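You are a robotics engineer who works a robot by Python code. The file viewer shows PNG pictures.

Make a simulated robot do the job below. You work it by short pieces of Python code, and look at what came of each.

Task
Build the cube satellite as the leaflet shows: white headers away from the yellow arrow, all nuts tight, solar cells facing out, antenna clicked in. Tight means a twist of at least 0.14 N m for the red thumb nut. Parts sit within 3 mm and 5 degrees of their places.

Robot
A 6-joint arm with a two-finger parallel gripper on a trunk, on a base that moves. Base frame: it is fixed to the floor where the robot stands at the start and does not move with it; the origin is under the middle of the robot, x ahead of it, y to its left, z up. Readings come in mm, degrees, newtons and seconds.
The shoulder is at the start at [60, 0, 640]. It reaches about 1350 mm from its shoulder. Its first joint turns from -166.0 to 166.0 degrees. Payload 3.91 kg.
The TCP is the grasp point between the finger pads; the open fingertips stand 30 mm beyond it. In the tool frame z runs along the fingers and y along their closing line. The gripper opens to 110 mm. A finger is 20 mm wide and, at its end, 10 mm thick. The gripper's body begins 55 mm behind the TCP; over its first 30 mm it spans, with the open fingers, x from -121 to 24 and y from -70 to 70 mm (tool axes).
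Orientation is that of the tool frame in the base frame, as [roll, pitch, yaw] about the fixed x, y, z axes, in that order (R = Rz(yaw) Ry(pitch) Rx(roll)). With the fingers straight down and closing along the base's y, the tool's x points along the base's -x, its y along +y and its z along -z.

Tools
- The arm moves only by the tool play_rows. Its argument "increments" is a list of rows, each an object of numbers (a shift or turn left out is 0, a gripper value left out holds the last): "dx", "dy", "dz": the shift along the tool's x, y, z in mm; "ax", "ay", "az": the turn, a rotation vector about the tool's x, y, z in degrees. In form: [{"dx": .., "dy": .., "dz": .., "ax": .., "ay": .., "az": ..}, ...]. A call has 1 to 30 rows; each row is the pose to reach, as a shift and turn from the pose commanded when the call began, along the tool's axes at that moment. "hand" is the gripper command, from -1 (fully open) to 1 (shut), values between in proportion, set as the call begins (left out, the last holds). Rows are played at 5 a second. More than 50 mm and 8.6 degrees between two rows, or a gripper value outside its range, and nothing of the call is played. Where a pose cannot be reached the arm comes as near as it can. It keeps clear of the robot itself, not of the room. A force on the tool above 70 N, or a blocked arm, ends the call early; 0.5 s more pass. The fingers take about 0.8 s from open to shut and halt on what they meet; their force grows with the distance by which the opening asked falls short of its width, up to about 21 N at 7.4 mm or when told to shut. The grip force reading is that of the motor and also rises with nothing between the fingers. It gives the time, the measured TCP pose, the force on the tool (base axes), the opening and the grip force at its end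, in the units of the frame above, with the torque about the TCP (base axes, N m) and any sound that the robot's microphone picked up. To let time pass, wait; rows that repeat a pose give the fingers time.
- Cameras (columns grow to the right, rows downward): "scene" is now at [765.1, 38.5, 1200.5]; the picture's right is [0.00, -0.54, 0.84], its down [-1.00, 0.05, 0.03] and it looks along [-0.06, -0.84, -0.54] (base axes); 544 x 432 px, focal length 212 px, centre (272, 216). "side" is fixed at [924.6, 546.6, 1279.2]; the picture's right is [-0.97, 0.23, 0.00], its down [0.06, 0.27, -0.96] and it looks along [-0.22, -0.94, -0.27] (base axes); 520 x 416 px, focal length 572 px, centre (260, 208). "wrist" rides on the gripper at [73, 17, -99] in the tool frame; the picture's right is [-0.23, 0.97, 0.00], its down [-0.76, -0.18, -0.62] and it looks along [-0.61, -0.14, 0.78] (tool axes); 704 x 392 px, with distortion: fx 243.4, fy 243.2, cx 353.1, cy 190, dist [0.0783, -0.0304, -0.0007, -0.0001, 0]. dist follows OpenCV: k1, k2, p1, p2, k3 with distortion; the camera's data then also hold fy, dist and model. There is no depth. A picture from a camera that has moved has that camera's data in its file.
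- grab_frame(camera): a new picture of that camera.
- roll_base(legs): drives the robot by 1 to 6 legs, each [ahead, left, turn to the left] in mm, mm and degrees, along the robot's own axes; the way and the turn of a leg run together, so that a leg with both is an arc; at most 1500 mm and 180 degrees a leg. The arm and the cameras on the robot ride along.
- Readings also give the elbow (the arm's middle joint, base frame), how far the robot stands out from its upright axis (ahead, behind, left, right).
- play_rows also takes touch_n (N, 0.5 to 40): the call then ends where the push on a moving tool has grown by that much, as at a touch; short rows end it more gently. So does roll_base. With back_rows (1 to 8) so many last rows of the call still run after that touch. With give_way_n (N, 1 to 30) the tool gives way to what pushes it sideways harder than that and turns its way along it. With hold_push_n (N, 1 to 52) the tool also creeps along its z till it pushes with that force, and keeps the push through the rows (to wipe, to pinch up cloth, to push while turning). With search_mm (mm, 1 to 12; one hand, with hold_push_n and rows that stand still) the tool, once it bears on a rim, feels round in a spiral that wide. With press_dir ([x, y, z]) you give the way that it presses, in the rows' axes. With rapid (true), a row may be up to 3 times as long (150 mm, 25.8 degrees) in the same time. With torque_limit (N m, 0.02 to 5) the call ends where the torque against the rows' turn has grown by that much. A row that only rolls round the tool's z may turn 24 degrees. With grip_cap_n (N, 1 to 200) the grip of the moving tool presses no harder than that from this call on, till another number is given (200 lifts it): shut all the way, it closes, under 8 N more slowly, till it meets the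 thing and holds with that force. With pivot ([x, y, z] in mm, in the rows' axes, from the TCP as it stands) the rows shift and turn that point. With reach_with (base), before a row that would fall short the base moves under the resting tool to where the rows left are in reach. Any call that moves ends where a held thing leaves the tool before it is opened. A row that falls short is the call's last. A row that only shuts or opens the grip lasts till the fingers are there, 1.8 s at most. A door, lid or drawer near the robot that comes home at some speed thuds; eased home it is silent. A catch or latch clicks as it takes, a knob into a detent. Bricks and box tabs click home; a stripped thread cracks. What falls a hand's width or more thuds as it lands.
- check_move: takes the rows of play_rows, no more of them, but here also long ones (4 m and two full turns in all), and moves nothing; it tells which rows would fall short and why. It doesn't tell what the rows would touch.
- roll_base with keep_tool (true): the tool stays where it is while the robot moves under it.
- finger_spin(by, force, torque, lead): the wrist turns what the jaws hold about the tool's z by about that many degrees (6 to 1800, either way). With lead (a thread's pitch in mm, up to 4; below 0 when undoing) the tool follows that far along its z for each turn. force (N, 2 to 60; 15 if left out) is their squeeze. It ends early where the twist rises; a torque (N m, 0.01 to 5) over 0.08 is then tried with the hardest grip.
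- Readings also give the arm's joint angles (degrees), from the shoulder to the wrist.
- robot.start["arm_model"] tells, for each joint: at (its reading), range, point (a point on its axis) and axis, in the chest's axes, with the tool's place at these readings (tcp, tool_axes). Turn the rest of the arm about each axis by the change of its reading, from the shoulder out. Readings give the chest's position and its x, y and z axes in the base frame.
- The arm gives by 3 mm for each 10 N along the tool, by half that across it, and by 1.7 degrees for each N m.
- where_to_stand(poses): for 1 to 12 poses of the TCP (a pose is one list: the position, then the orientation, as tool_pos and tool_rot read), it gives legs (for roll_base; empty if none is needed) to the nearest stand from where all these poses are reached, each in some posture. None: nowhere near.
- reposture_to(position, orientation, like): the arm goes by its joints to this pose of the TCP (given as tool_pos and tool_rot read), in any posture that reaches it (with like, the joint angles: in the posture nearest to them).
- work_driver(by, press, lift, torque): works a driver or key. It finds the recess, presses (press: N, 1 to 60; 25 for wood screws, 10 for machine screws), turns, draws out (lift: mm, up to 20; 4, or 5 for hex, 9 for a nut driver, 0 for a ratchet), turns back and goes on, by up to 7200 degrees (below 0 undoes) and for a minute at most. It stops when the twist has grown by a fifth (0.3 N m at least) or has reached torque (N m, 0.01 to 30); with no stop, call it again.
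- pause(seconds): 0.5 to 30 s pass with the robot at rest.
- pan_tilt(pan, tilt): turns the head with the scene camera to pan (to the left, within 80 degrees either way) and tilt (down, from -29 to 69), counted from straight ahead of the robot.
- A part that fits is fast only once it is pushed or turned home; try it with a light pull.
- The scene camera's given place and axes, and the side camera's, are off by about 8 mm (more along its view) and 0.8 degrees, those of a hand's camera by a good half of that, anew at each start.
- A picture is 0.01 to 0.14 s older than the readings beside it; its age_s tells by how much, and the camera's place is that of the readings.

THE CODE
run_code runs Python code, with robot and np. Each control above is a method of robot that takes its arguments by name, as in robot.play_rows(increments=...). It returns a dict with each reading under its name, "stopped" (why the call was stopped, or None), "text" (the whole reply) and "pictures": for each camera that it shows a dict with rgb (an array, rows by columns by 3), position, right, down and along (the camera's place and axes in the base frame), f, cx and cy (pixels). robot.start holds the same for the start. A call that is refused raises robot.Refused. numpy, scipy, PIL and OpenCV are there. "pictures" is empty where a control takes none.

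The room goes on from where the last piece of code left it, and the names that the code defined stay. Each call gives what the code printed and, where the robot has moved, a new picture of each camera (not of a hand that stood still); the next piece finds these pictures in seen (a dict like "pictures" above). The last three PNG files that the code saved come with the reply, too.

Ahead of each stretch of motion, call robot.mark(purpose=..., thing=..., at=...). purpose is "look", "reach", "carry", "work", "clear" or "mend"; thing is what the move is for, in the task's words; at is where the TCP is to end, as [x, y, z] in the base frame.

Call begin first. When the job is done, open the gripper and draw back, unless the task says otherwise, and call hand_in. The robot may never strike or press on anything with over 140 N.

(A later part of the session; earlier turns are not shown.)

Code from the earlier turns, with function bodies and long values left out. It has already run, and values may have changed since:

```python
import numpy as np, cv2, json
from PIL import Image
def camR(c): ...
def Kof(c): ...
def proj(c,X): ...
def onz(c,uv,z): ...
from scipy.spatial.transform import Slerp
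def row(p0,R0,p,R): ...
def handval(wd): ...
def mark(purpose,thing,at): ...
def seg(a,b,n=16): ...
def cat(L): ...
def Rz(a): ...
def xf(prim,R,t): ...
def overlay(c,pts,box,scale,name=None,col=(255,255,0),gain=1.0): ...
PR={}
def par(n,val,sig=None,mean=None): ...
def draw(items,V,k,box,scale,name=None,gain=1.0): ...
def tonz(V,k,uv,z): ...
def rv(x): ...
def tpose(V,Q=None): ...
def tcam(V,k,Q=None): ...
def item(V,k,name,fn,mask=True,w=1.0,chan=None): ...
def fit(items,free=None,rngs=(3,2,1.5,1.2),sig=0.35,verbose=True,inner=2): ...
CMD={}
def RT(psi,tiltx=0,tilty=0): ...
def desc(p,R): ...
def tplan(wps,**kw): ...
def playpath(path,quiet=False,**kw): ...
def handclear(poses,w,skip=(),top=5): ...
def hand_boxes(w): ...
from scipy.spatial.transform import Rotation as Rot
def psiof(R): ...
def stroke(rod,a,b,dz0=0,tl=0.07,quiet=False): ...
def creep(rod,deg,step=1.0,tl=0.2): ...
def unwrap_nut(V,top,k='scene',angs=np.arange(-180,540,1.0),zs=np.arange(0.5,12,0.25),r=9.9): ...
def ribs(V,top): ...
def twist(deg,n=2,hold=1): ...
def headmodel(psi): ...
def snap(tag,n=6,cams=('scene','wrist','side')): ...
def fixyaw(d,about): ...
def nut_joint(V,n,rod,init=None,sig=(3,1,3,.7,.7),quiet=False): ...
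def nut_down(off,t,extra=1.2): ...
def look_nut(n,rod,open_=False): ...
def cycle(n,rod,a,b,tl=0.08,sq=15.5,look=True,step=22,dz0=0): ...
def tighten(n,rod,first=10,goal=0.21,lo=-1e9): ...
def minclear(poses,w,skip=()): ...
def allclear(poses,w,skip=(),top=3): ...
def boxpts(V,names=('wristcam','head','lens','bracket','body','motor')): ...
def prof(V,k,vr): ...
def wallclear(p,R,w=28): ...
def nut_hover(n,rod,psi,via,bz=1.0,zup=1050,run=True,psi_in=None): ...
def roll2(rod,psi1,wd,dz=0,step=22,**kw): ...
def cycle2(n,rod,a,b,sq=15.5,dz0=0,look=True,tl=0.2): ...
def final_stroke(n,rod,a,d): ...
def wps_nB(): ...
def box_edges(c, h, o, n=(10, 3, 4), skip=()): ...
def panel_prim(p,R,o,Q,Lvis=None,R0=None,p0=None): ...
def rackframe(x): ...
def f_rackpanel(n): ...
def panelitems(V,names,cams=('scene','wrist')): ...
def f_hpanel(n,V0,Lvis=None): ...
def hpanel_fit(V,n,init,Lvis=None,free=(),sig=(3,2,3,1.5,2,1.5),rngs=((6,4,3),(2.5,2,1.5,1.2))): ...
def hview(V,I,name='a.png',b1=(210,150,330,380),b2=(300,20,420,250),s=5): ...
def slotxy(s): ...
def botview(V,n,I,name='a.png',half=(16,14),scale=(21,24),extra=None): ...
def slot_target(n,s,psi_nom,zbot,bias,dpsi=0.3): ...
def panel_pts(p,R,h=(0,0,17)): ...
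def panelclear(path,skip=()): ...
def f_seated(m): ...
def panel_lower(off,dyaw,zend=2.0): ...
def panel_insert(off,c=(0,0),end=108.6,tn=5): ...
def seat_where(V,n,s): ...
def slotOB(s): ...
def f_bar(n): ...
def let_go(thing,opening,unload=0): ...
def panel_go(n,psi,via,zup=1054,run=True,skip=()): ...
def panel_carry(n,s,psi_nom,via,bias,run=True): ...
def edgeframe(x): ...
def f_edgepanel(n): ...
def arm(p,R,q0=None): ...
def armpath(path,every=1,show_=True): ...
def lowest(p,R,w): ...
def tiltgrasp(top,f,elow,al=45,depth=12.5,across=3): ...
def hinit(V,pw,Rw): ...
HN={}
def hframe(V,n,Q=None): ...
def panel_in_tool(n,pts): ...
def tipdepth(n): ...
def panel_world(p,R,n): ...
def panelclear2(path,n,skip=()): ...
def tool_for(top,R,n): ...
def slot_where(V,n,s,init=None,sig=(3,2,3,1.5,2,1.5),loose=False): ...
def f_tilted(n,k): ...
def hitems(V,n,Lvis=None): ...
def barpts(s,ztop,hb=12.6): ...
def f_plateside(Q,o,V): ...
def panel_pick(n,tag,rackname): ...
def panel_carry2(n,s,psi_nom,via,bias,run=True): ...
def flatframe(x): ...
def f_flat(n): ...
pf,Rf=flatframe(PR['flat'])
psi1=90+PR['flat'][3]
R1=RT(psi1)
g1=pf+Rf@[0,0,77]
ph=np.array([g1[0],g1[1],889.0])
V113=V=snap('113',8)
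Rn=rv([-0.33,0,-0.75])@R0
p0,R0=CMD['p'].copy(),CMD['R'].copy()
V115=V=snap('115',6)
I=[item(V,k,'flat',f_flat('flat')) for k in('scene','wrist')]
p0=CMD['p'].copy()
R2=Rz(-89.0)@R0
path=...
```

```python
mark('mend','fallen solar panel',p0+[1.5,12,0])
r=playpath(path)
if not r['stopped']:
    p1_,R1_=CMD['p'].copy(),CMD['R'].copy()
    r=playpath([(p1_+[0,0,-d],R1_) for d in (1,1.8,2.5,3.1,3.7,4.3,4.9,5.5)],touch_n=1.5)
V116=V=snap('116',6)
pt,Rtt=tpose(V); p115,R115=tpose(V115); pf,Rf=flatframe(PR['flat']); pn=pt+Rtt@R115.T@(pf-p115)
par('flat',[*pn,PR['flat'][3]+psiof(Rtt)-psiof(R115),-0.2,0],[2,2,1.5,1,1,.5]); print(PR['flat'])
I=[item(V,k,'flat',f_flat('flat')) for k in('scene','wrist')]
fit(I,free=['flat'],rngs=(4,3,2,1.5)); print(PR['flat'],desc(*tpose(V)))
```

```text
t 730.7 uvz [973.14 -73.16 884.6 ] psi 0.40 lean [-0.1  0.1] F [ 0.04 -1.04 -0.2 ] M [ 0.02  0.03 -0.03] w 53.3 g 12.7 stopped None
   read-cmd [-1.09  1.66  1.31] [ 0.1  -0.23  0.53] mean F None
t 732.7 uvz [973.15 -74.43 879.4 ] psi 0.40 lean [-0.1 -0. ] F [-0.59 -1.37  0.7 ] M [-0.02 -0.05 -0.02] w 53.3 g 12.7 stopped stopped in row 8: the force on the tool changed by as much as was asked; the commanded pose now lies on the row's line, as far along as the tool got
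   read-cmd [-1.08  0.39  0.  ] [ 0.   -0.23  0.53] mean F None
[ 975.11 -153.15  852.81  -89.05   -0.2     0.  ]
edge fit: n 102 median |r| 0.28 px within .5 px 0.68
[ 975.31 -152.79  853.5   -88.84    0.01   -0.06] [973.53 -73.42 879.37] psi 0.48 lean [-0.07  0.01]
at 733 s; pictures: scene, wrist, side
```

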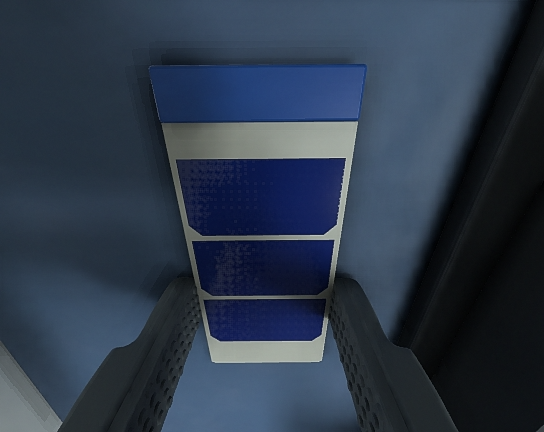

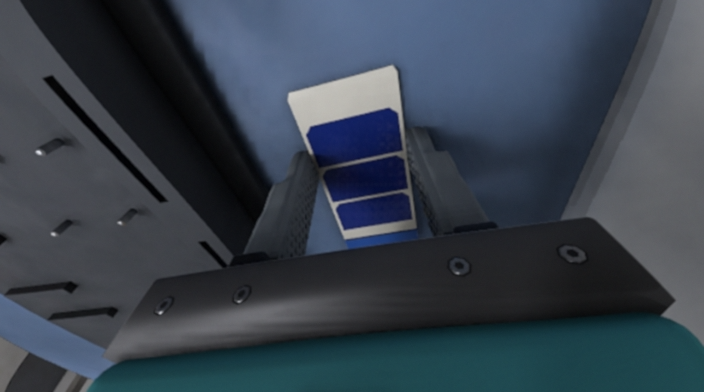

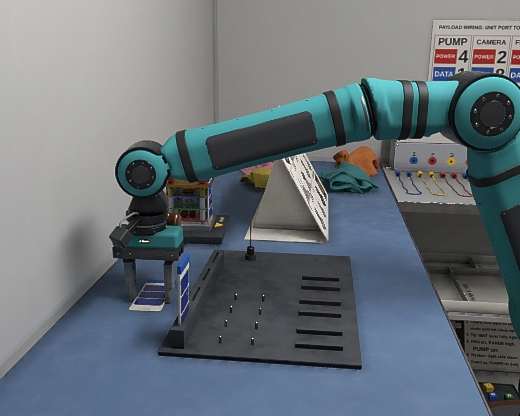

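```python
V=V113; c=tcam(V,'scene'); pt,Rtt=tpose(V)
def ray(c,uv):
    X=onz(c,uv,800.); d=X-c['position']; return d/np.linalg.norm(d)
for uv in [(174.3,278.3),(181.7,311.7),(347.3,278.7),(341.7,311.7)]:
    d=Rtt.T@ray(c,uv); o=Rtt.T@(c['position']-pt); y=np.sign(d[1])*34.15; print(uv,o+d*(y-o[1])/d[1])
pts=[pt+Rtt@[x,y,29.4] for y in(-34.15,34.15) for x in np.linspace(-10,10,11)]+[pt+Rtt@[x,y,z] for y in(-34.15,34.15) for x in(-10,10) for z in np.arange(10,29,2)]
a=overlay(c,proj(c,np.array(pts)),(130,260,200,350),11,gain=2.2); b=overlay(c,proj(c,np.array(pts)),(325,260,395,350),11,gain=2.2)
Image.fromarray(np.hstack([a,b])).save('a.png')
pf,Rf=flatframe([*PR['flat'][:4],0,0]); f=Rf[:,2]; up=np.array([0,0,1.])
al=np.radians(25); z=-np.cos(al)*up+np.sin(al)*f; x=np.cos(al)*f+np.sin(al)*up; R2=np.c_[x,np.cross(z,x),z]
corner=pf+3.0*f; corner[2]=850.1
pg2=corner-R2@[-10,0,29.4]; print(pg2,R2,lowest(pg2,R2,64))
print([(n,round(min((pg2+R2@(c_+Rb@(h*[sx,sy,sz])))[2] for sx in(1,-1) for sy in(1,-1) for sz in(1,-1)),1)) for n,c_,Rb,h in hand_boxes(64)])
print(handclear([(pg2,R2)],64,top=6)); armpath([(pg2,R2)]*2)
```

```text
Traceback (most recent call last):
  File "code2", line 31, in onz
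    r=ray(c,uv); p=np.array(c['position'])
  File "code177", line 4, in ray
    X=onz(c,uv,800.); d=X-c['position']; return d/np.linalg.norm(d)
  File "code2", line 31, in onz
    r=ray(c,uv); p=np.array(c['position'])
  File "code177", line 4, in ray
    X=onz(c,uv,800.); d=X-c['position']; return d/np.linalg.norm(d)
RecursionError: maximum recursion depth exceeded
at 733 s; pictures: none, as the robot has not moved
```

```python
def ray(c,uv):
    uv=np.array(uv,float).reshape(-1,1,2)
    d=c.get('dist',None)
    n=cv2.undistortPointsIter(uv,Kof(c),None if d is None else np.array(d,float),None,None,(3,50,1e-9)).reshape(-1,2)
    r=np.c_[n,np.ones(len(n))]@camR(c).T
    r/=np.linalg.norm(r,axis=1)[:,None]
    return r[0] if len(r)==1 else r
V=V113; c=tcam(V,'scene'); pt,Rtt=tpose(V)
for uv in [(174.3,278.3),(181.7,311.7),(347.3,278.7),(341.7,311.7)]:
    d=Rtt.T@ray(c,uv); o=Rtt.T@(c['position']-pt); y=np.sign(d[1])*34.15; print(uv,o+d*(y-o[1])/d[1])
pts=[pt+Rtt@[x,y,29.4] for y in(-34.15,34.15) for x in np.linspace(-10,10,11)]+[pt+Rtt@[x,y,z] for y in(-34.15,34.15) for x in(-10,10) for z in np.arange(10,29,2)]
a=overlay(c,proj(c,np.array(pts)),(130,260,200,350),11,gain=2.2); b=overlay(c,proj(c,np.array(pts)),(325,260,395,350),11,gain=2.2)
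Image.fromarray(np.hstack([a,b])).save('a.png')
pf,Rf=flatframe([*PR['flat'][:4],0,0]); fdir=Rf[:,2]; upv=np.array([0,0,1.])
al=np.radians(25); zz=-np.cos(al)*upv+np.sin(al)*fdir; xx=np.cos(al)*fdir+np.sin(al)*upv; R2=np.c_[xx,np.cross(zz,xx),zz]
corner=pf+3.0*fdir; corner[2]=850.1
pg2=corner-R2@[-10,0,29.4]; print(pg2,R2,lowest(pg2,R2,64))
print([(n,round(float(min((pg2+R2@(c_+Rb@(h*[sx,sy,sz])))[2] for sx in(1,-1) for sy in(1,-1) for sz in(1,-1))),1)) for n,c_,Rb,h in hand_boxes(64)])
print(handclear([(pg2,R2)],64,top=6)); armpath([(pg2,R2)]*2)
```

```text
(174.3, 278.3) [-10.24  34.15  27.29]
(181.7, 311.7) [ 7.56 34.15 26.86]
(347.3, 278.7) [-10.38 -34.15  27.  ]
(341.7, 311.7) [  6.85 -34.15  26.26]
[ 975.32 -153.15  880.97] [[-0.02  1.   -0.01]
 [ 0.91  0.02  0.42]
 [ 0.42  0.   -0.91]] (np.float64(850.0093692212963), 'tip')
[('tip', 850.0), ('finger', 869.3), ('tip', 850.0), ('finger', 869.3), ('body', 921.5), ('motor', 911.4), ('bracket', 932.4), ('flange', 960.1), ('wristcam', 981.6), ('wrist', 1008.2), ('head', 877.1), ('lens', 873.4)]
rack/finger 36.2, rack/tip 41.0, rack/body 42.2, rack/head 54.1, rack/motor 66.7, rack/lens 67.9
joints min [23. 20.  0. 87. 26. 77. 78.] max [23. 20.  0. 87. 26. 77. 78.] largest step [0. 0. 0. 0. 0. 0. 0.] forearm: wall 81, ant 123, topj 133, nutFL 137
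at 733 s; pictures: a.png
```

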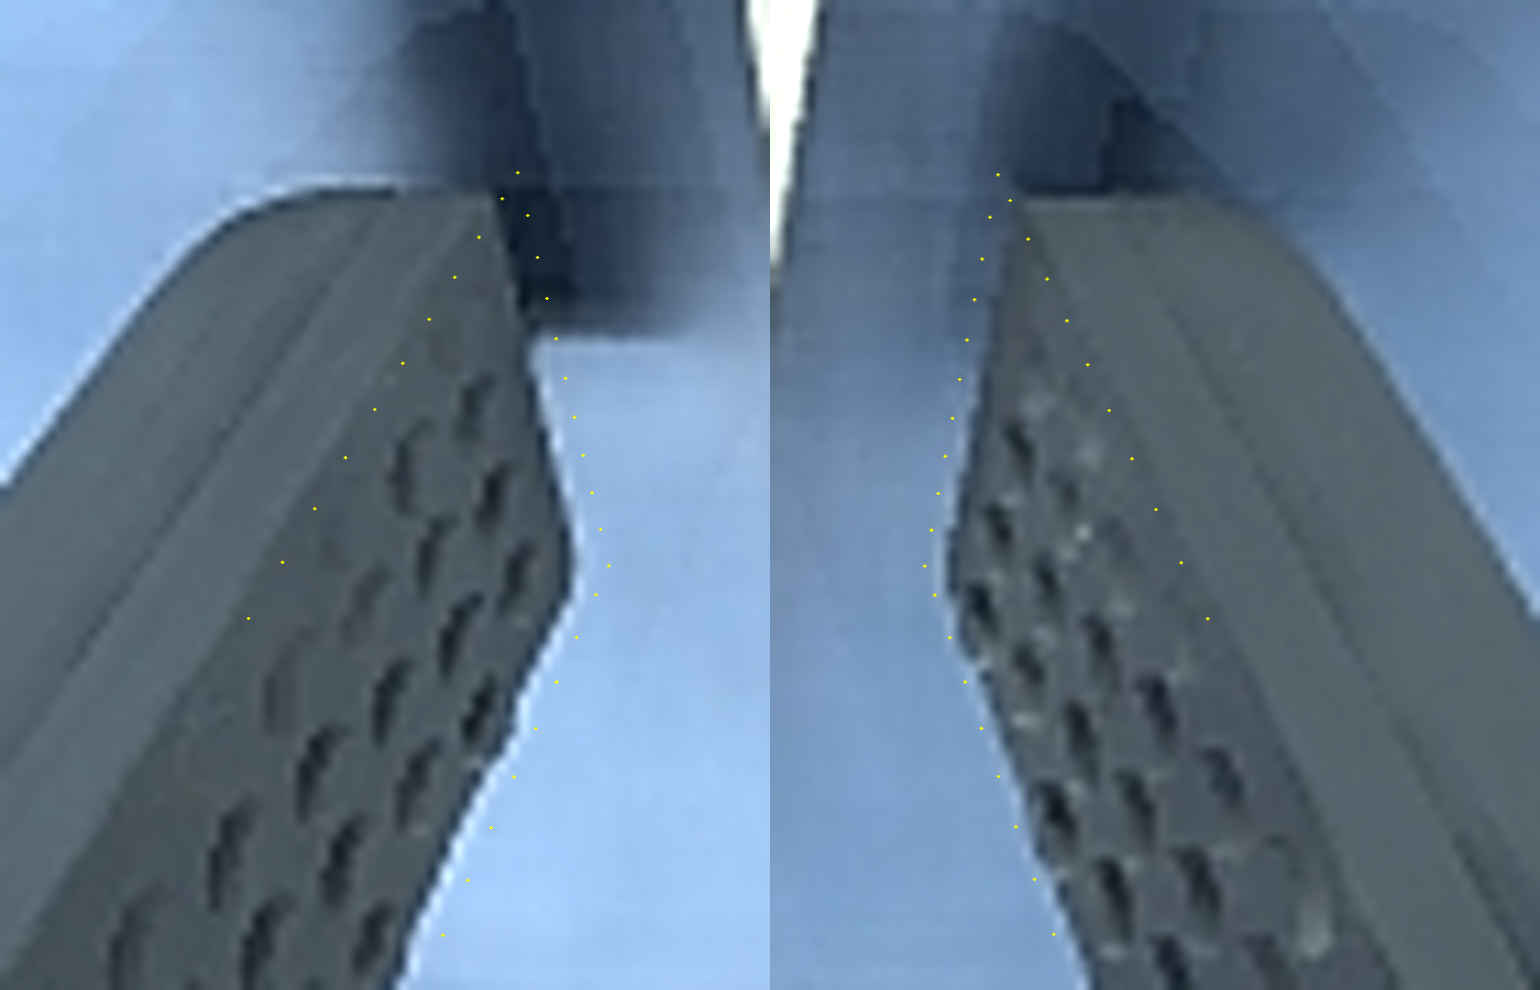

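```python
mark('mend','fallen solar panel',pg2)
r=playpath([(CMD['p']+[0,0,0.3],CMD['R'])],hand=handval(66),quiet=True)
p0,R0=CMD['p'].copy(),CMD['R'].copy()
# the reading shows the hand 0.5 deg and about 1 mm off its command: aim by the difference
pt,Rtt=tpose(V116); dR=R0@Rtt.T; dp=p0-pt; dp[2]=0; print(dp,Rot.from_matrix(dR).as_rotvec(degrees=True))
R2c=Rz(-0.5)@R2; CO=np.array([-9.5,0,29.2])
c0=p0+R0@CO; c1=pf+3.0*fdir+[0.6,0,0]; c1[2]=850.1+4.5
sl=Slerp([0,1],Rot.from_matrix([R0,R2c])); path=[]
for s,h in zip([0,.06,.2,.38,.57,.75,.89,.97,1,1],[2,4.5,6.5,7,7,7,6.3,5.2,4.5,4.5]):
    Rk=sl(s).as_matrix(); ck=c0+s*(c1-c0); ck[2]=850.1+h; path.append((ck-Rk@CO,Rk))
print(handclear(path,66,top=3),[round(float(lowest(p,R,66)[0]),1) for p,R in path])
r=playpath(path+[path[-1]])
V117=V=snap('117',8)
par('flat',PR['flat'],[2,2,1.5,1,1,.5])
I=[item(V,k,'flat',f_flat('flat')) for k in('scene','wrist')]
fit(I,free=['flat'],rngs=(6,4,3,2,1.5)); pt,Rtt=tpose(V); print(PR['flat'],desc(pt,Rtt))
pf,Rf=flatframe(PR['flat']); print('corner in panel frame',Rf.T@(pt+Rtt@CO-pf),'tool y in panel',Rf.T@Rtt[:,1])
Image.fromarray(draw(I,V,'scene',(140,160,400,400),4,gain=1.6)).save('a.png')
Image.fromarray(draw(I,V,'wrist',(230,0,490,260),4,gain=1.2)).save('b.png')
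```

```text
[ 0.7 -1.4  0. ] [-0.01  0.26 -0.61]
rack/finger 34.3, rack/tip 39.1, rack/body 45.6 [851.6, 854.0, 856.0, 856.5, 856.5, 856.6, 855.9, 854.8, 854.1, 854.1]
t 735.6 uvz [ 975.95 -153.21  885.8 ] psi 1.00 lean [-0.43 24.57] F [-0.54  0.03  0.3 ] M [-0.02 -0.03  0.  ] w 66.1 g 0.0 stopped None
   read-cmd [0.06 0.31 0.72] [0.4  0.01 0.34] mean F [0.15 0.26 0.13]
edge fit: n 131 median |r| 0.20 px within .5 px 0.96
[ 975.34 -153.14  853.8   -88.73    0.29    0.19] [ 975.81 -152.19  885.89] psi 0.96 lean [-0.39 25.3 ]
corner in panel frame [-0.52  1.65  4.82] tool y in panel [-1.    0.   -0.01]
at 736 s; pictures: scene, wrist, side, a.png, b.png
```

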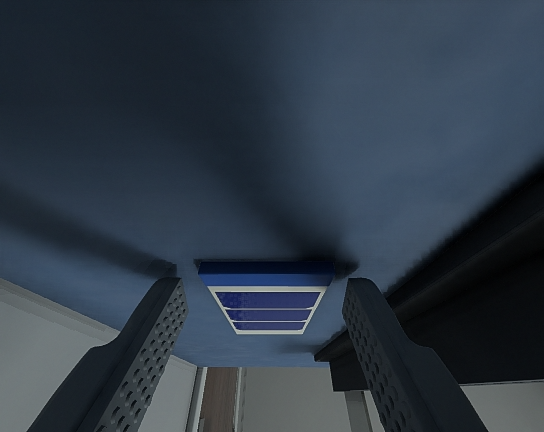

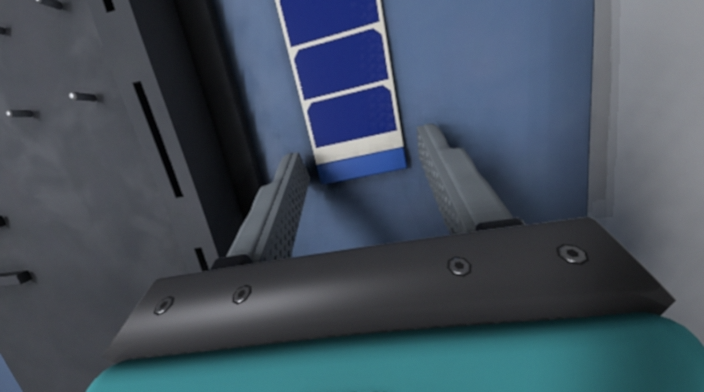

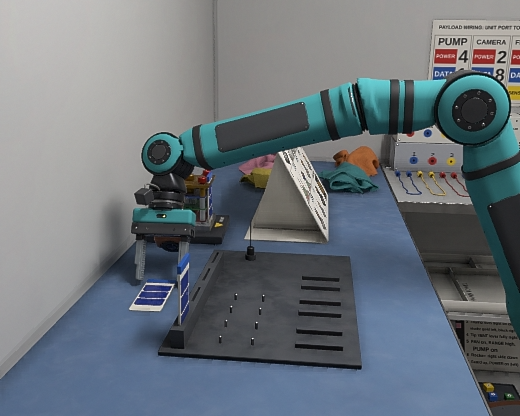

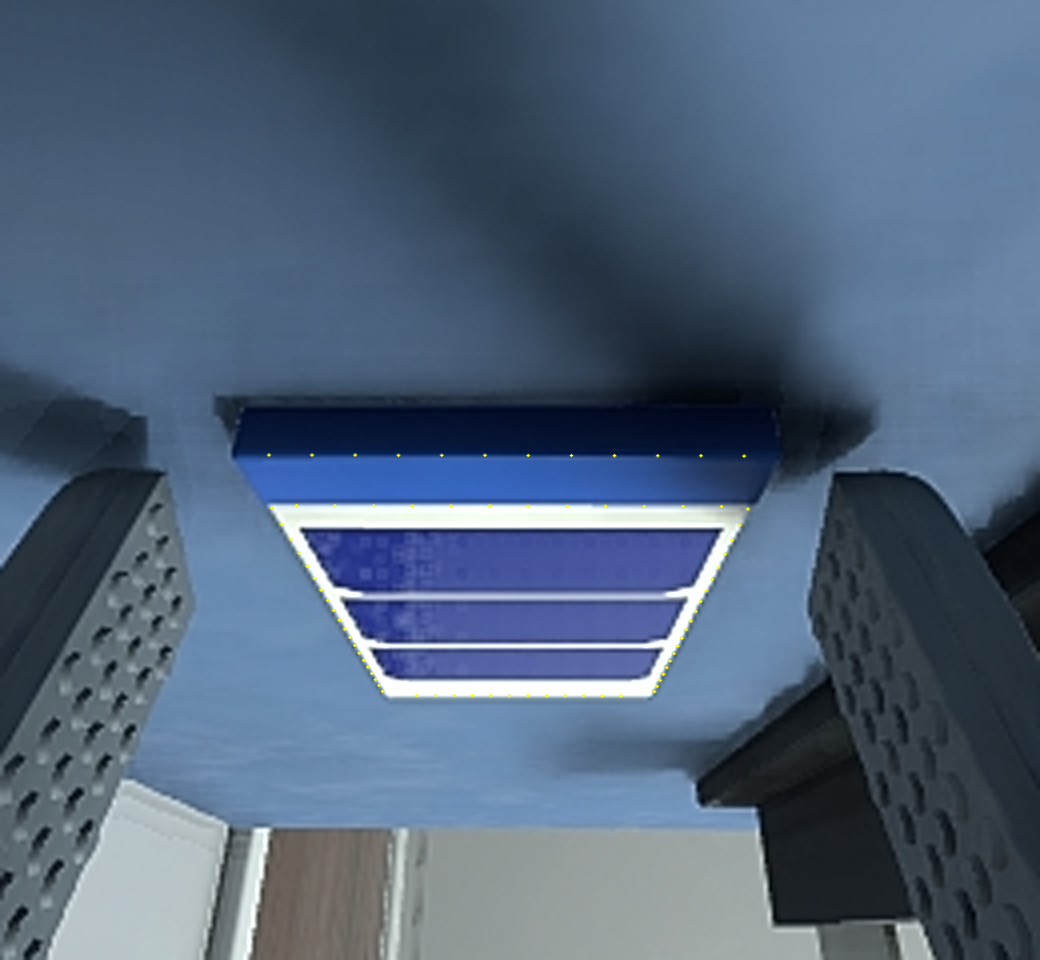

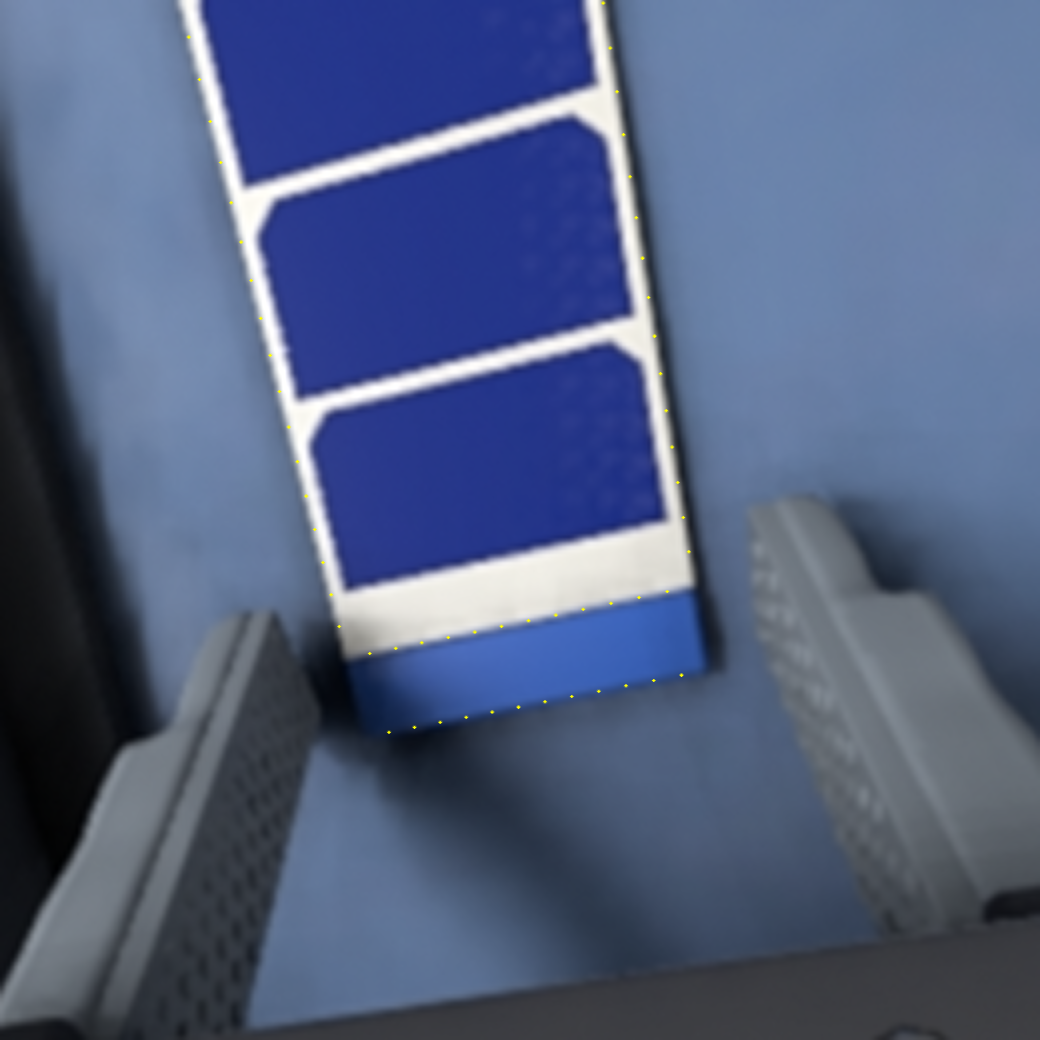

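```python
p0,R0=CMD['p'].copy(),CMD['R'].copy()
path=[(p0+[-0.4,-1.7,-d],R0) for d in (1.5,3,4,4.7,5.4,6.1,6.8,7.5,8.2)]
r=playpath(path,touch_n=1.8)
V118=V=snap('118',6)
par('flat',PR['flat'],[2,2,1.5,1,1,.5])
I=[item(V,k,'flat',f_flat('flat')) for k in('scene','wrist')]
fit(I,free=['flat'],rngs=(4,3,2,1.5)); pt,Rtt=tpose(V); print(PR['flat'],desc(pt,Rtt))
pf,Rf=flatframe(PR['flat']); cc=Rf.T@(pt+Rtt@CO-pf); print('corner in panel frame',cc,'tool y in panel',Rf.T@Rtt[:,1])
if r['stopped'] and abs(cc[0])<1.5 and 1<cc[2]<5 and cc[1]<-2:
    r=playpath([(CMD['p']+[0,0,0.15],CMD['R'])],hand=1.0)
    V119=V=snap('119',6)
    I=[item(V,k,'flat',f_flat('flat')) for k in('scene','wrist')]
    fit(I,free=['flat'],rngs=(4,3,2,1.5)); pt,Rtt=tpose(V); print(PR['flat'],desc(pt,Rtt))
    pf,Rf=flatframe(PR['flat']); cc=Rf.T@(pt+Rtt@CO-pf); print('corner in panel frame',cc,'tool y in panel',Rf.T@Rtt[:,1])
Image.fromarray(draw(I,V,'scene',(140,160,400,400),4,gain=1.6)).save('a.png')
```

```text
t 737.5 uvz [ 975.58 -153.65  881.4 ] psi 0.80 lean [-0.34 24.39] F [-1.13 -0.39  1.3 ] M [-0.02  0.    0.01] w 66.0 g 0.2 stopped stopped in row 7: the force on the tool changed by as much as was asked; the commanded pose now lies on the row's line, as far along as the tool got
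   read-cmd [ 0.08  1.56 -0.  ] [0.2  0.   0.14] mean F None
edge fit: n 128 median |r| 0.23 px within .5 px 0.77
[ 975.42 -152.62  854.03  -88.41    1.48    0.56] [ 975.25 -153.38  881.22] psi 0.85 lean [-0.33 25.18]
corner in panel frame [ 0.09 -3.2   3.15] tool y in panel [-1.    0.01 -0.01]
t 738.4 uvz [ 976.05 -153.49  881.7 ] psi 1.09 lean [-0.63 24.39] F [-0.57  0.44 -0.6 ] M [-0.01  0.02  0.02] w 53.1 g 20.8 stopped None
   read-cmd [0.56 1.72 0.15] [0.2  0.18 0.42] mean F None
edge fit: n 126 median |r| 0.20 px within .5 px 0.77
[ 976.06 -152.42  854.44  -88.15    1.37    1.26] [ 975.83 -153.4   881.75] psi 0.97 lean [-0.56 25.21]
corner in panel frame [ 0.22 -3.1   2.94] tool y in panel [-1.    0.02 -0.02]
at 738 s; pictures: scene, wrist, side, a.png
```

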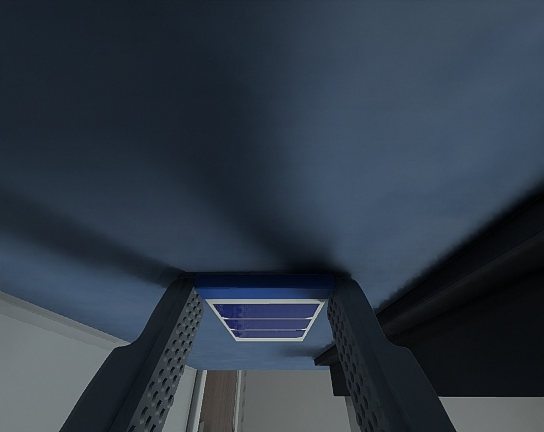

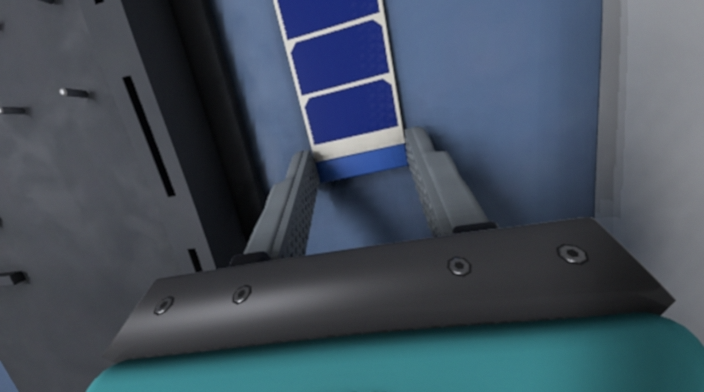

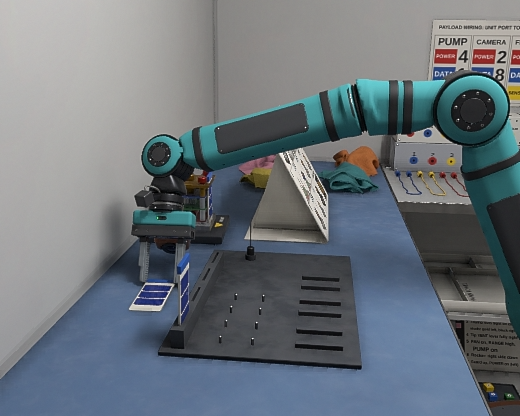

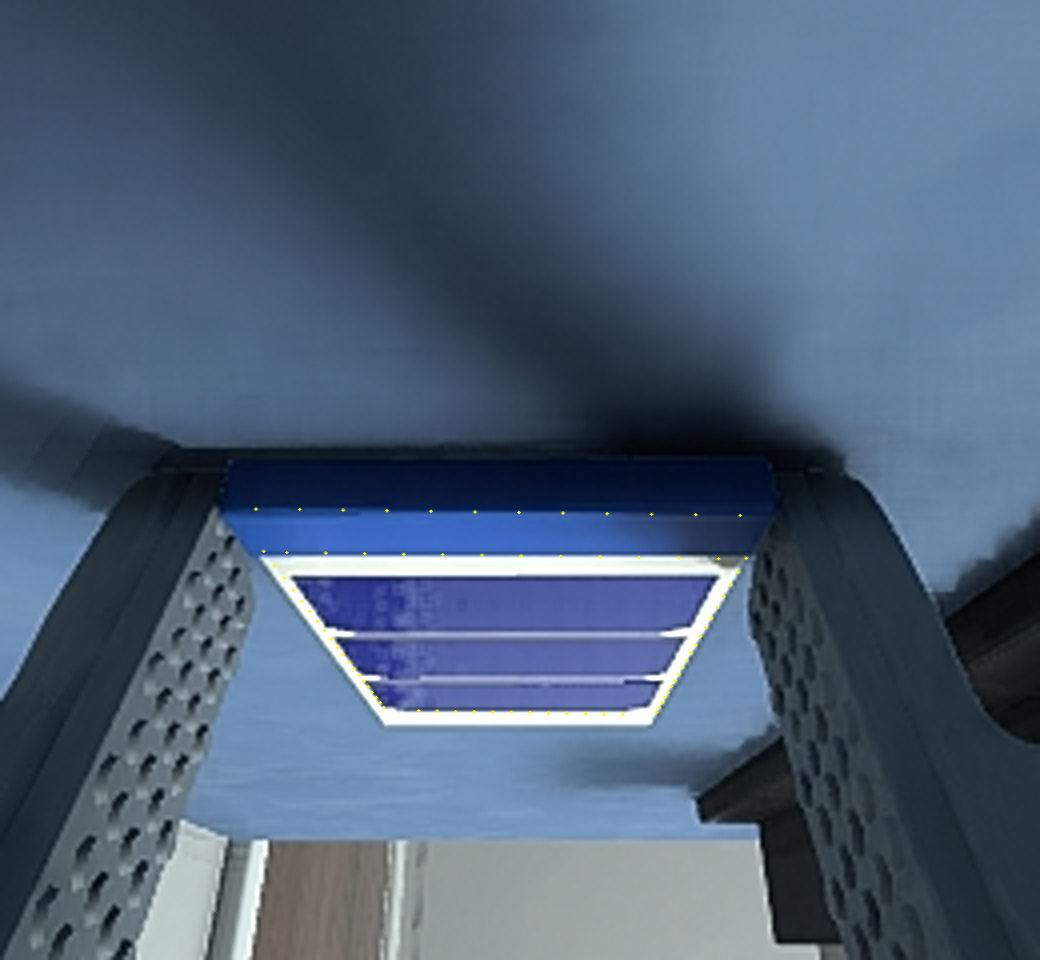

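```python
def face_edges(Q,cells=True):
    W,tb,hb,tp,L=Q['pd']; s0,pit,ln,cw,cy=Q['cells']
    E=[seg([s*W,cy,15],[s*W,cy,114],20) for s in(1,-1)]+[seg([-23,0.3,L],[23,0.3,L],12),seg([-25,tb,0],[25,tb,0],12)]
    if cells:
        for k in range(3):
            a=s0+k*pit; E+=[seg([-21,cy,a],[21,cy,a],8),seg([-18,cy,a+ln],[18,cy,a+ln],8)]+[seg([s*cw,cy,a+2],[s*cw,cy,a+ln-6],5) for s in(1,-1)]
    return cat(E)
def f_flat2(n):
    def f(Q,o,V):
        p,R=flatframe(Q[n]); return xf(face_edges(Q),R,p)
    return f
par('fl116',[975.31,-152.79,853.5,-88.84,0.3,0],[2,2,1.5,1,.7,.3]); par('fl117',[975.34,-153.14,853.8,-88.73,0.29,0.],[2,2,1.5,1,.7,.3])
V=V116; pf,Rf=flatframe(PR['fl116'])
for uv in [(260,158.5),(260,235),(260,240),(260,295),(260,299),(260,341),(180,170),(343,170)]:
    print(Rf.T@(tonz(V,'scene',uv,854.8)-pf))
```

```text
[-0.12  1.42 22.5 ]
[-0.91  1.55 48.27]
[-0.97  1.56 50.27]
[-1.75  1.7  75.62]
[-1.82  1.71 77.75]
[ -2.6    1.84 103.12]
[-24.22   1.43  25.68]
[24.78  1.44 26.09]
at 738 s; pictures: none, as the robot has not moved
```

```python
par('cells',[22.5,27.7,25.7,24.5,1.7],[1,.5,.5,.5,.2])
I=[item(V,k,'flat',f_flat2(n)) for V,n in((V116,'fl116'),(V117,'fl117')) for k in('scene','wrist')]
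SD=fit(I,free=['fl116','fl117','cells'],rngs=(2,1.5,1.2,1)); print(PR['cells'],PR['fl116'],PR['fl117'])
n='h_e'
pt,Rtt=tpose(V118); pf,Rf=flatframe(PR['fl117'])
a=np.radians(25.); 
# nominal attitude in the tool: panel x = -tool y
HN[n]=np.c_[[0,-1,0],[np.sin(a),0,-np.cos(a)],[np.cos(a),0,np.sin(a)]]; print(np.linalg.det(HN[n]),Rtt.T@Rf)
h0=np.r_[Rtt.T@(pf-pt),Rot.from_matrix(HN[n].T@Rtt.T@Rf).as_rotvec(degrees=True)]; print(h0)
def f_heldface(n):
    def f(Q,o,V):
        p,R=hframe(V,n,Q); return xf(face_edges(Q),R,p)
    return f
par(n,[h0[0],0,h0[2],h0[3],0,0],[1.5,1,1.5,1.5,.7,.7])
V=V119; I=[item(V,k,'held'+n,f_heldface(n)) for k in('scene','wrist')]
SD=fit(I,free=[n],rngs=(2.5,2,1.5,1.2)); print(PR[n],SD[n])
Image.fromarray(np.hstack([draw(I,V,'scene',(170,240,360,360),5,gain=1.4),draw(I,V,'wrist',(260,0,440,200),3,gain=1.2)])).save('a.png')
```

```text
edge fit: n 479 median |r| 0.21 px within .5 px 0.92
[22.6  27.92 25.73 24.88  1.08] [ 975.32 -152.84  853.89  -88.84    0.57   -0.02] [ 975.29 -153.37  854.13  -88.79    0.46    0.11]
0.9999999999999999 [[-0.    0.43  0.9 ]
 [-1.    0.   -0.01]
 [-0.   -0.9   0.43]]
[-11.51   0.02  24.52   0.65   0.36   0.15]
edge fit: n 243 median |r| 0.19 px within .5 px 0.88
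[-10.7    0.29  24.71   0.88   0.59   0.07] [0.03 0.06 0.04 0.04 0.05 0.09]
at 738 s; pictures: a.png
```

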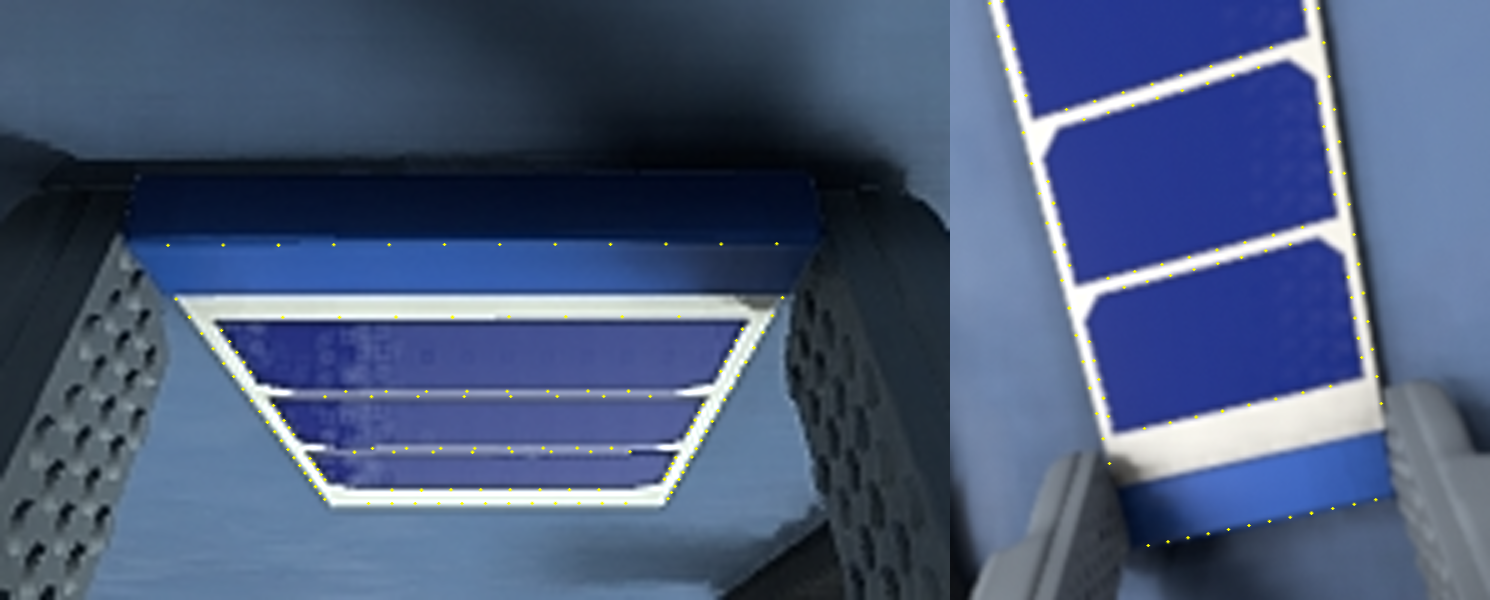

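```python
def tool_from_panel(top,Rp,n):
    h=PR[n]; R=Rp@(HN.get(n,np.eye(3))@rv(h[3:6])).T; return np.array(top)-R@h[:3],R
def Rpanel(phi,yaw):
    ph_=np.radians(phi); z=np.array([0,np.cos(ph_),-np.sin(ph_)]); y=np.array([0,np.sin(ph_),np.cos(ph_)]); return Rz(yaw)@np.c_[np.cross(y,z),y,z]
n='h_e'; pp,Rp=panel_world(CMD['p'],CMD['R'],n); print(pp,Rp)
pt,Rtt=tpose(V119); print('seen-cmd',pt-CMD['p'],Rot.from_matrix(Rtt@CMD['R'].T).as_rotvec(degrees=True))
sx=slotxy('left'); yw=PR['topj'][2]
wp=[((pp[0],pp[1],pp[2]+14),1.5,1.0),((977,-165,925),24,1.3),((980,-215,1005),62,1.8),((983,-300,1085),88,2.2),((984.3,-372,1122),90,yw-0.3),((sx[0],sx[1]-0.5,1121),90,yw-0.3),((sx[0],sx[1]-0.5,1112),90,yw-0.3)]
path=tplan([tool_from_panel(t,Rpanel(ph_,y_),n) for t,ph_,y_ in wp],v=24,w=6.0,acc=6,blend=12,vend=3)
print(len(path),handclear(path,53,top=5),'| panel',panelclear2(path,n)); Q=armpath(path)
for (p,R),q in zip(path,Q):
    a_,Ra=panel_world(p,R,n); print(np.round(p),'foot',np.round(a_+Ra@[0,0,120]),np.round(q))
ins=[(path[-1][0]+[0,0,-d],path[-1][1]) for d in (50,90,100,105,108,110,112,114)]
for x_ in ins: print(round(1112-995.3+(x_[0][2]-path[-1][0][2]),1),handclear([x_],53,top=4))
armpath(path+ins)
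print(robot.check_move(increments=[row(CMD['p'],CMD['R'],p,R) for p,R in path[:30]])['text'])
```

```text
[ 975.77 -154.47  854.64] [[-1.    0.   -0.02]
 [-0.02  0.02  1.  ]
 [ 0.    1.   -0.02]]
seen-cmd [0.34 1.82 0.19] [0.21 0.17 0.3 ]
26 rack/finger 41.9, rack/body 45.4, rack/tip 46.8, rack/head 53.7, wall/body 63.8 | panel nutFL 2.8, nutBL 3.6, rodFL 10.5, topj 11.3, rodBL 11.4 lowest 856
joints min [ 11.  18.   0.  75. -64.  77.  79.] max [23. 19.  0. 87. 25. 91. 99.] largest step [2. 0. 0. 2. 6. 1. 3.] forearm: wall 82, ant 126, topj 134, nutFL 137
[ 975. -155.  885.] foot [973. -35. 856.] [23. 19.  0. 87. 25. 77. 79.]
[ 975. -155.  894.] foot [974. -35. 863.] [23. 19.  0. 87. 24. 77. 80.]
[ 976. -155.  904.] foot [974. -37. 867.] [22. 19.  0. 85. 21. 78. 81.]
[ 976. -155.  917.] foot [974. -41. 869.] [21. 18.  0. 84. 16. 78. 84.]
[ 976. -155.  932.] foot [974. -46. 872.] [19. 18.  0. 82. 10. 80. 87.]
[ 976. -155.  946.] foot [974. -53. 875.] [18. 18.  0. 81.  4. 81. 90.]
[ 977. -159.  958.] foot [975. -65. 877.] [16. 18.  0. 80. -2. 82. 92.]
[ 977. -165.  968.] foot [975. -80. 878.] [15. 18.  0. 79. -8. 83. 94.]
[ 978. -171.  979.] foot [976. -95. 881.] [ 14.  18.   0.  78. -14.  85.  95.]
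[ 978. -176.  990.] foot [ 977. -112.  884.] [ 13.  18.   0.  77. -20.  86.  96.]
[ 978. -182. 1001.] foot [ 977. -129.  889.] [ 12.  18.   0.  77. -26.  87.  97.]
[ 979. -188. 1011.] foot [ 978. -146.  894.] [ 11.  18.   0.  77. -32.  89.  98.]
[ 979. -198. 1024.] foot [ 979. -169.  903.] [ 11.  19.   0.  76. -38.  90.  99.]
[ 980. -216. 1039.] foot [ 980. -199.  916.] [ 11.  18.   0.  76. -44.  90.  98.]
[ 980. -234. 1054.] foot [ 981. -230.  930.] [ 11.  18.   0.  76. -49.  91.  98.]
[ 981. -252. 1070.] foot [ 982. -261.  946.] [ 12.  18.   0.  77. -55.  91.  98.]
[ 982. -271. 1085.] foot [ 983. -291.  962.] [ 12.  18.   0.  77. -61.  91.  97.]
[ 982. -291. 1096.] foot [ 983. -315.  974.] [ 13.  18.   0.  77. -62.  91.  96.]
[ 982. -312. 1106.] foot [ 984. -337.  985.] [ 15.  18.   0.  76. -63.  90.  95.]
[ 983. -329. 1115.] foot [ 984. -355.  994.] [ 16.  18.   0.  75. -64.  89.  94.]
[ 983. -345. 1122.] foot [ 984. -371. 1000.] [ 17.  18.   0.  75. -64.  88.  93.]
[ 983. -358. 1123.] foot [ 984. -385. 1002.] [ 18.  18.   0.  75. -64.  87.  92.]
[ 983. -368. 1122.] foot [ 985. -395. 1000.] [ 19.  18.   0.  75. -64.  87.  92.]
[ 983. -374. 1119.] foot [ 985. -401.  998.] [ 19.  18.   0.  75. -64.  86.  92.]
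[ 983. -375. 1115.] foot [ 985. -402.  994.] [ 19.  18.   0.  75. -64.  86.  92.]
[ 983. -375. 1113.] foot [ 985. -402.  992.] [ 19.  18.   0.  76. -64.  86.  92.]
66.7 nutFL/tip 45.7, nutBL/tip 46.4, rodFL/tip 52.8, in_front/tip 53.1
26.7 nutFL/tip 8.2, nutBL/tip 8.6, rodFL/tip 17.8, rodBL/tip 18.1
16.7 nutFL/tip 3.6, nutBL/tip 3.8, topj/tip 10.3, rodFL/tip 13.1
11.7 nutFL/tip 1.4, nutBL/tip 1.6, topj/tip 5.5, rodFL/tip 10.9
8.7 nutFL/tip 0.1, nutBL/tip 0.3, topj/tip 2.7, rodFL/tip 9.6
6.7 nutFL/tip -0.8, nutBL/tip -0.3, topj/tip 0.9, rodFL/tip 8.7
4.7 nutFL/tip -1.1, topj/tip -0.9, nutBL/tip -0.5, rodFL/tip 7.9
2.7 topj/tip -2.6, nutBL/tip -0.5, nutFL/tip -0.3, rodFL/tip 7.0
joints min [ 11.  18.   0.  75. -66.  77.  79.] max [ 23.  19.   0.  87.  25.  91. 103.] largest step [2. 0. 0. 5. 6. 2. 5.] forearm: wall 82, ant 126, topj 134, nutFL 137
every row is in reach
at 738 s; pictures: scene, wrist, side
```

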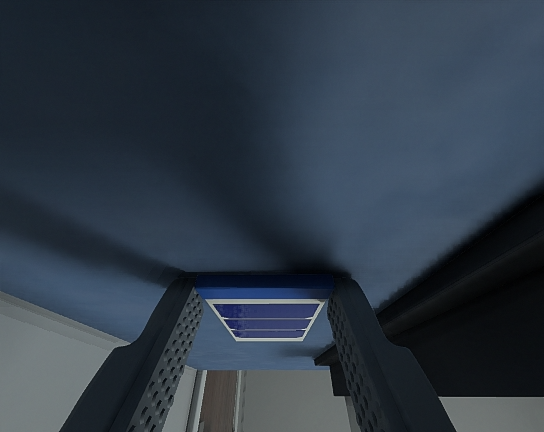

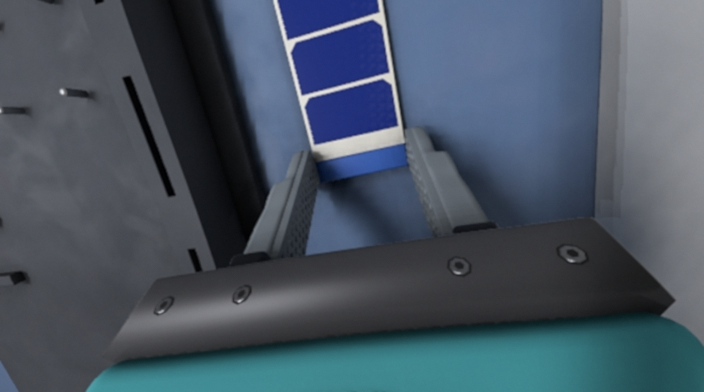

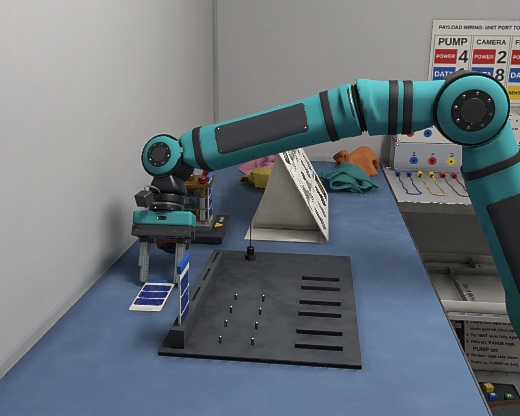

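```python
wp=[((pp[0],pp[1],pp[2]+14),1.5,1.0),((977,-165,925),24,1.3),((980,-215,1008),62,1.8),((983,-295,1090),88,2.2),((984.3,-368,1126),90,yw-0.3),((sx[0],sx[1]+0.0,1125),90,yw-0.3),((sx[0],sx[1]+0.0,1119),90,yw-0.3)]
path=tplan([tool_from_panel(t,Rpanel(ph_,y_),n) for t,ph_,y_ in wp],v=24,w=6.0,acc=6,blend=12,vend=3)
print(len(path),'panel',panelclear2(path,n))
mark('carry','solar panel',path[-1][0])
r=playpath(path+[path[-1]]*2)
V120=V=snap('120',8)
par(n,PR[n],[1,.5,1,3,.7,.7]); I=[item(V,k,'held'+n,f_heldface(n)) for k in('scene','wrist')]
SD=fit(I,free=[n],rngs=(2.5,2,1.5,1.2)); print(PR[n],SD[n])
Image.fromarray(np.hstack([draw(I,V,'scene',(170,240,360,420),5,gain=1.4),draw(I,V,'wrist',(260,0,440,225),4,gain=1.2)])).save('a.png')
```

```text
26 panel nutFL 4.6, nutBL 5.2, rodFL 14.0, rodBL 14.6, topj 18.3 lowest 856
t 744.1 uvz [ 984.29 -373.71 1119.9 ] psi 2.82 lean [  2.88 -51.38] F [ 0.7 -0.5 -0.5] M [-0.    0.01  0.02] w 53.1 g 21.3 stopped None
   read-cmd [ 0.94  0.66 -0.26] [ 0.22 -0.2   0.5 ] mean F [ 0.11 -0.19  0.17]
edge fit: n 244 median |r| 0.23 px within .5 px 0.77
[-10.97   0.05  25.54   0.44   0.42  -0.14] [0.03 0.07 0.04 0.04 0.06 0.1 ]
at 744 s; pictures: scene, wrist, side, a.png
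```

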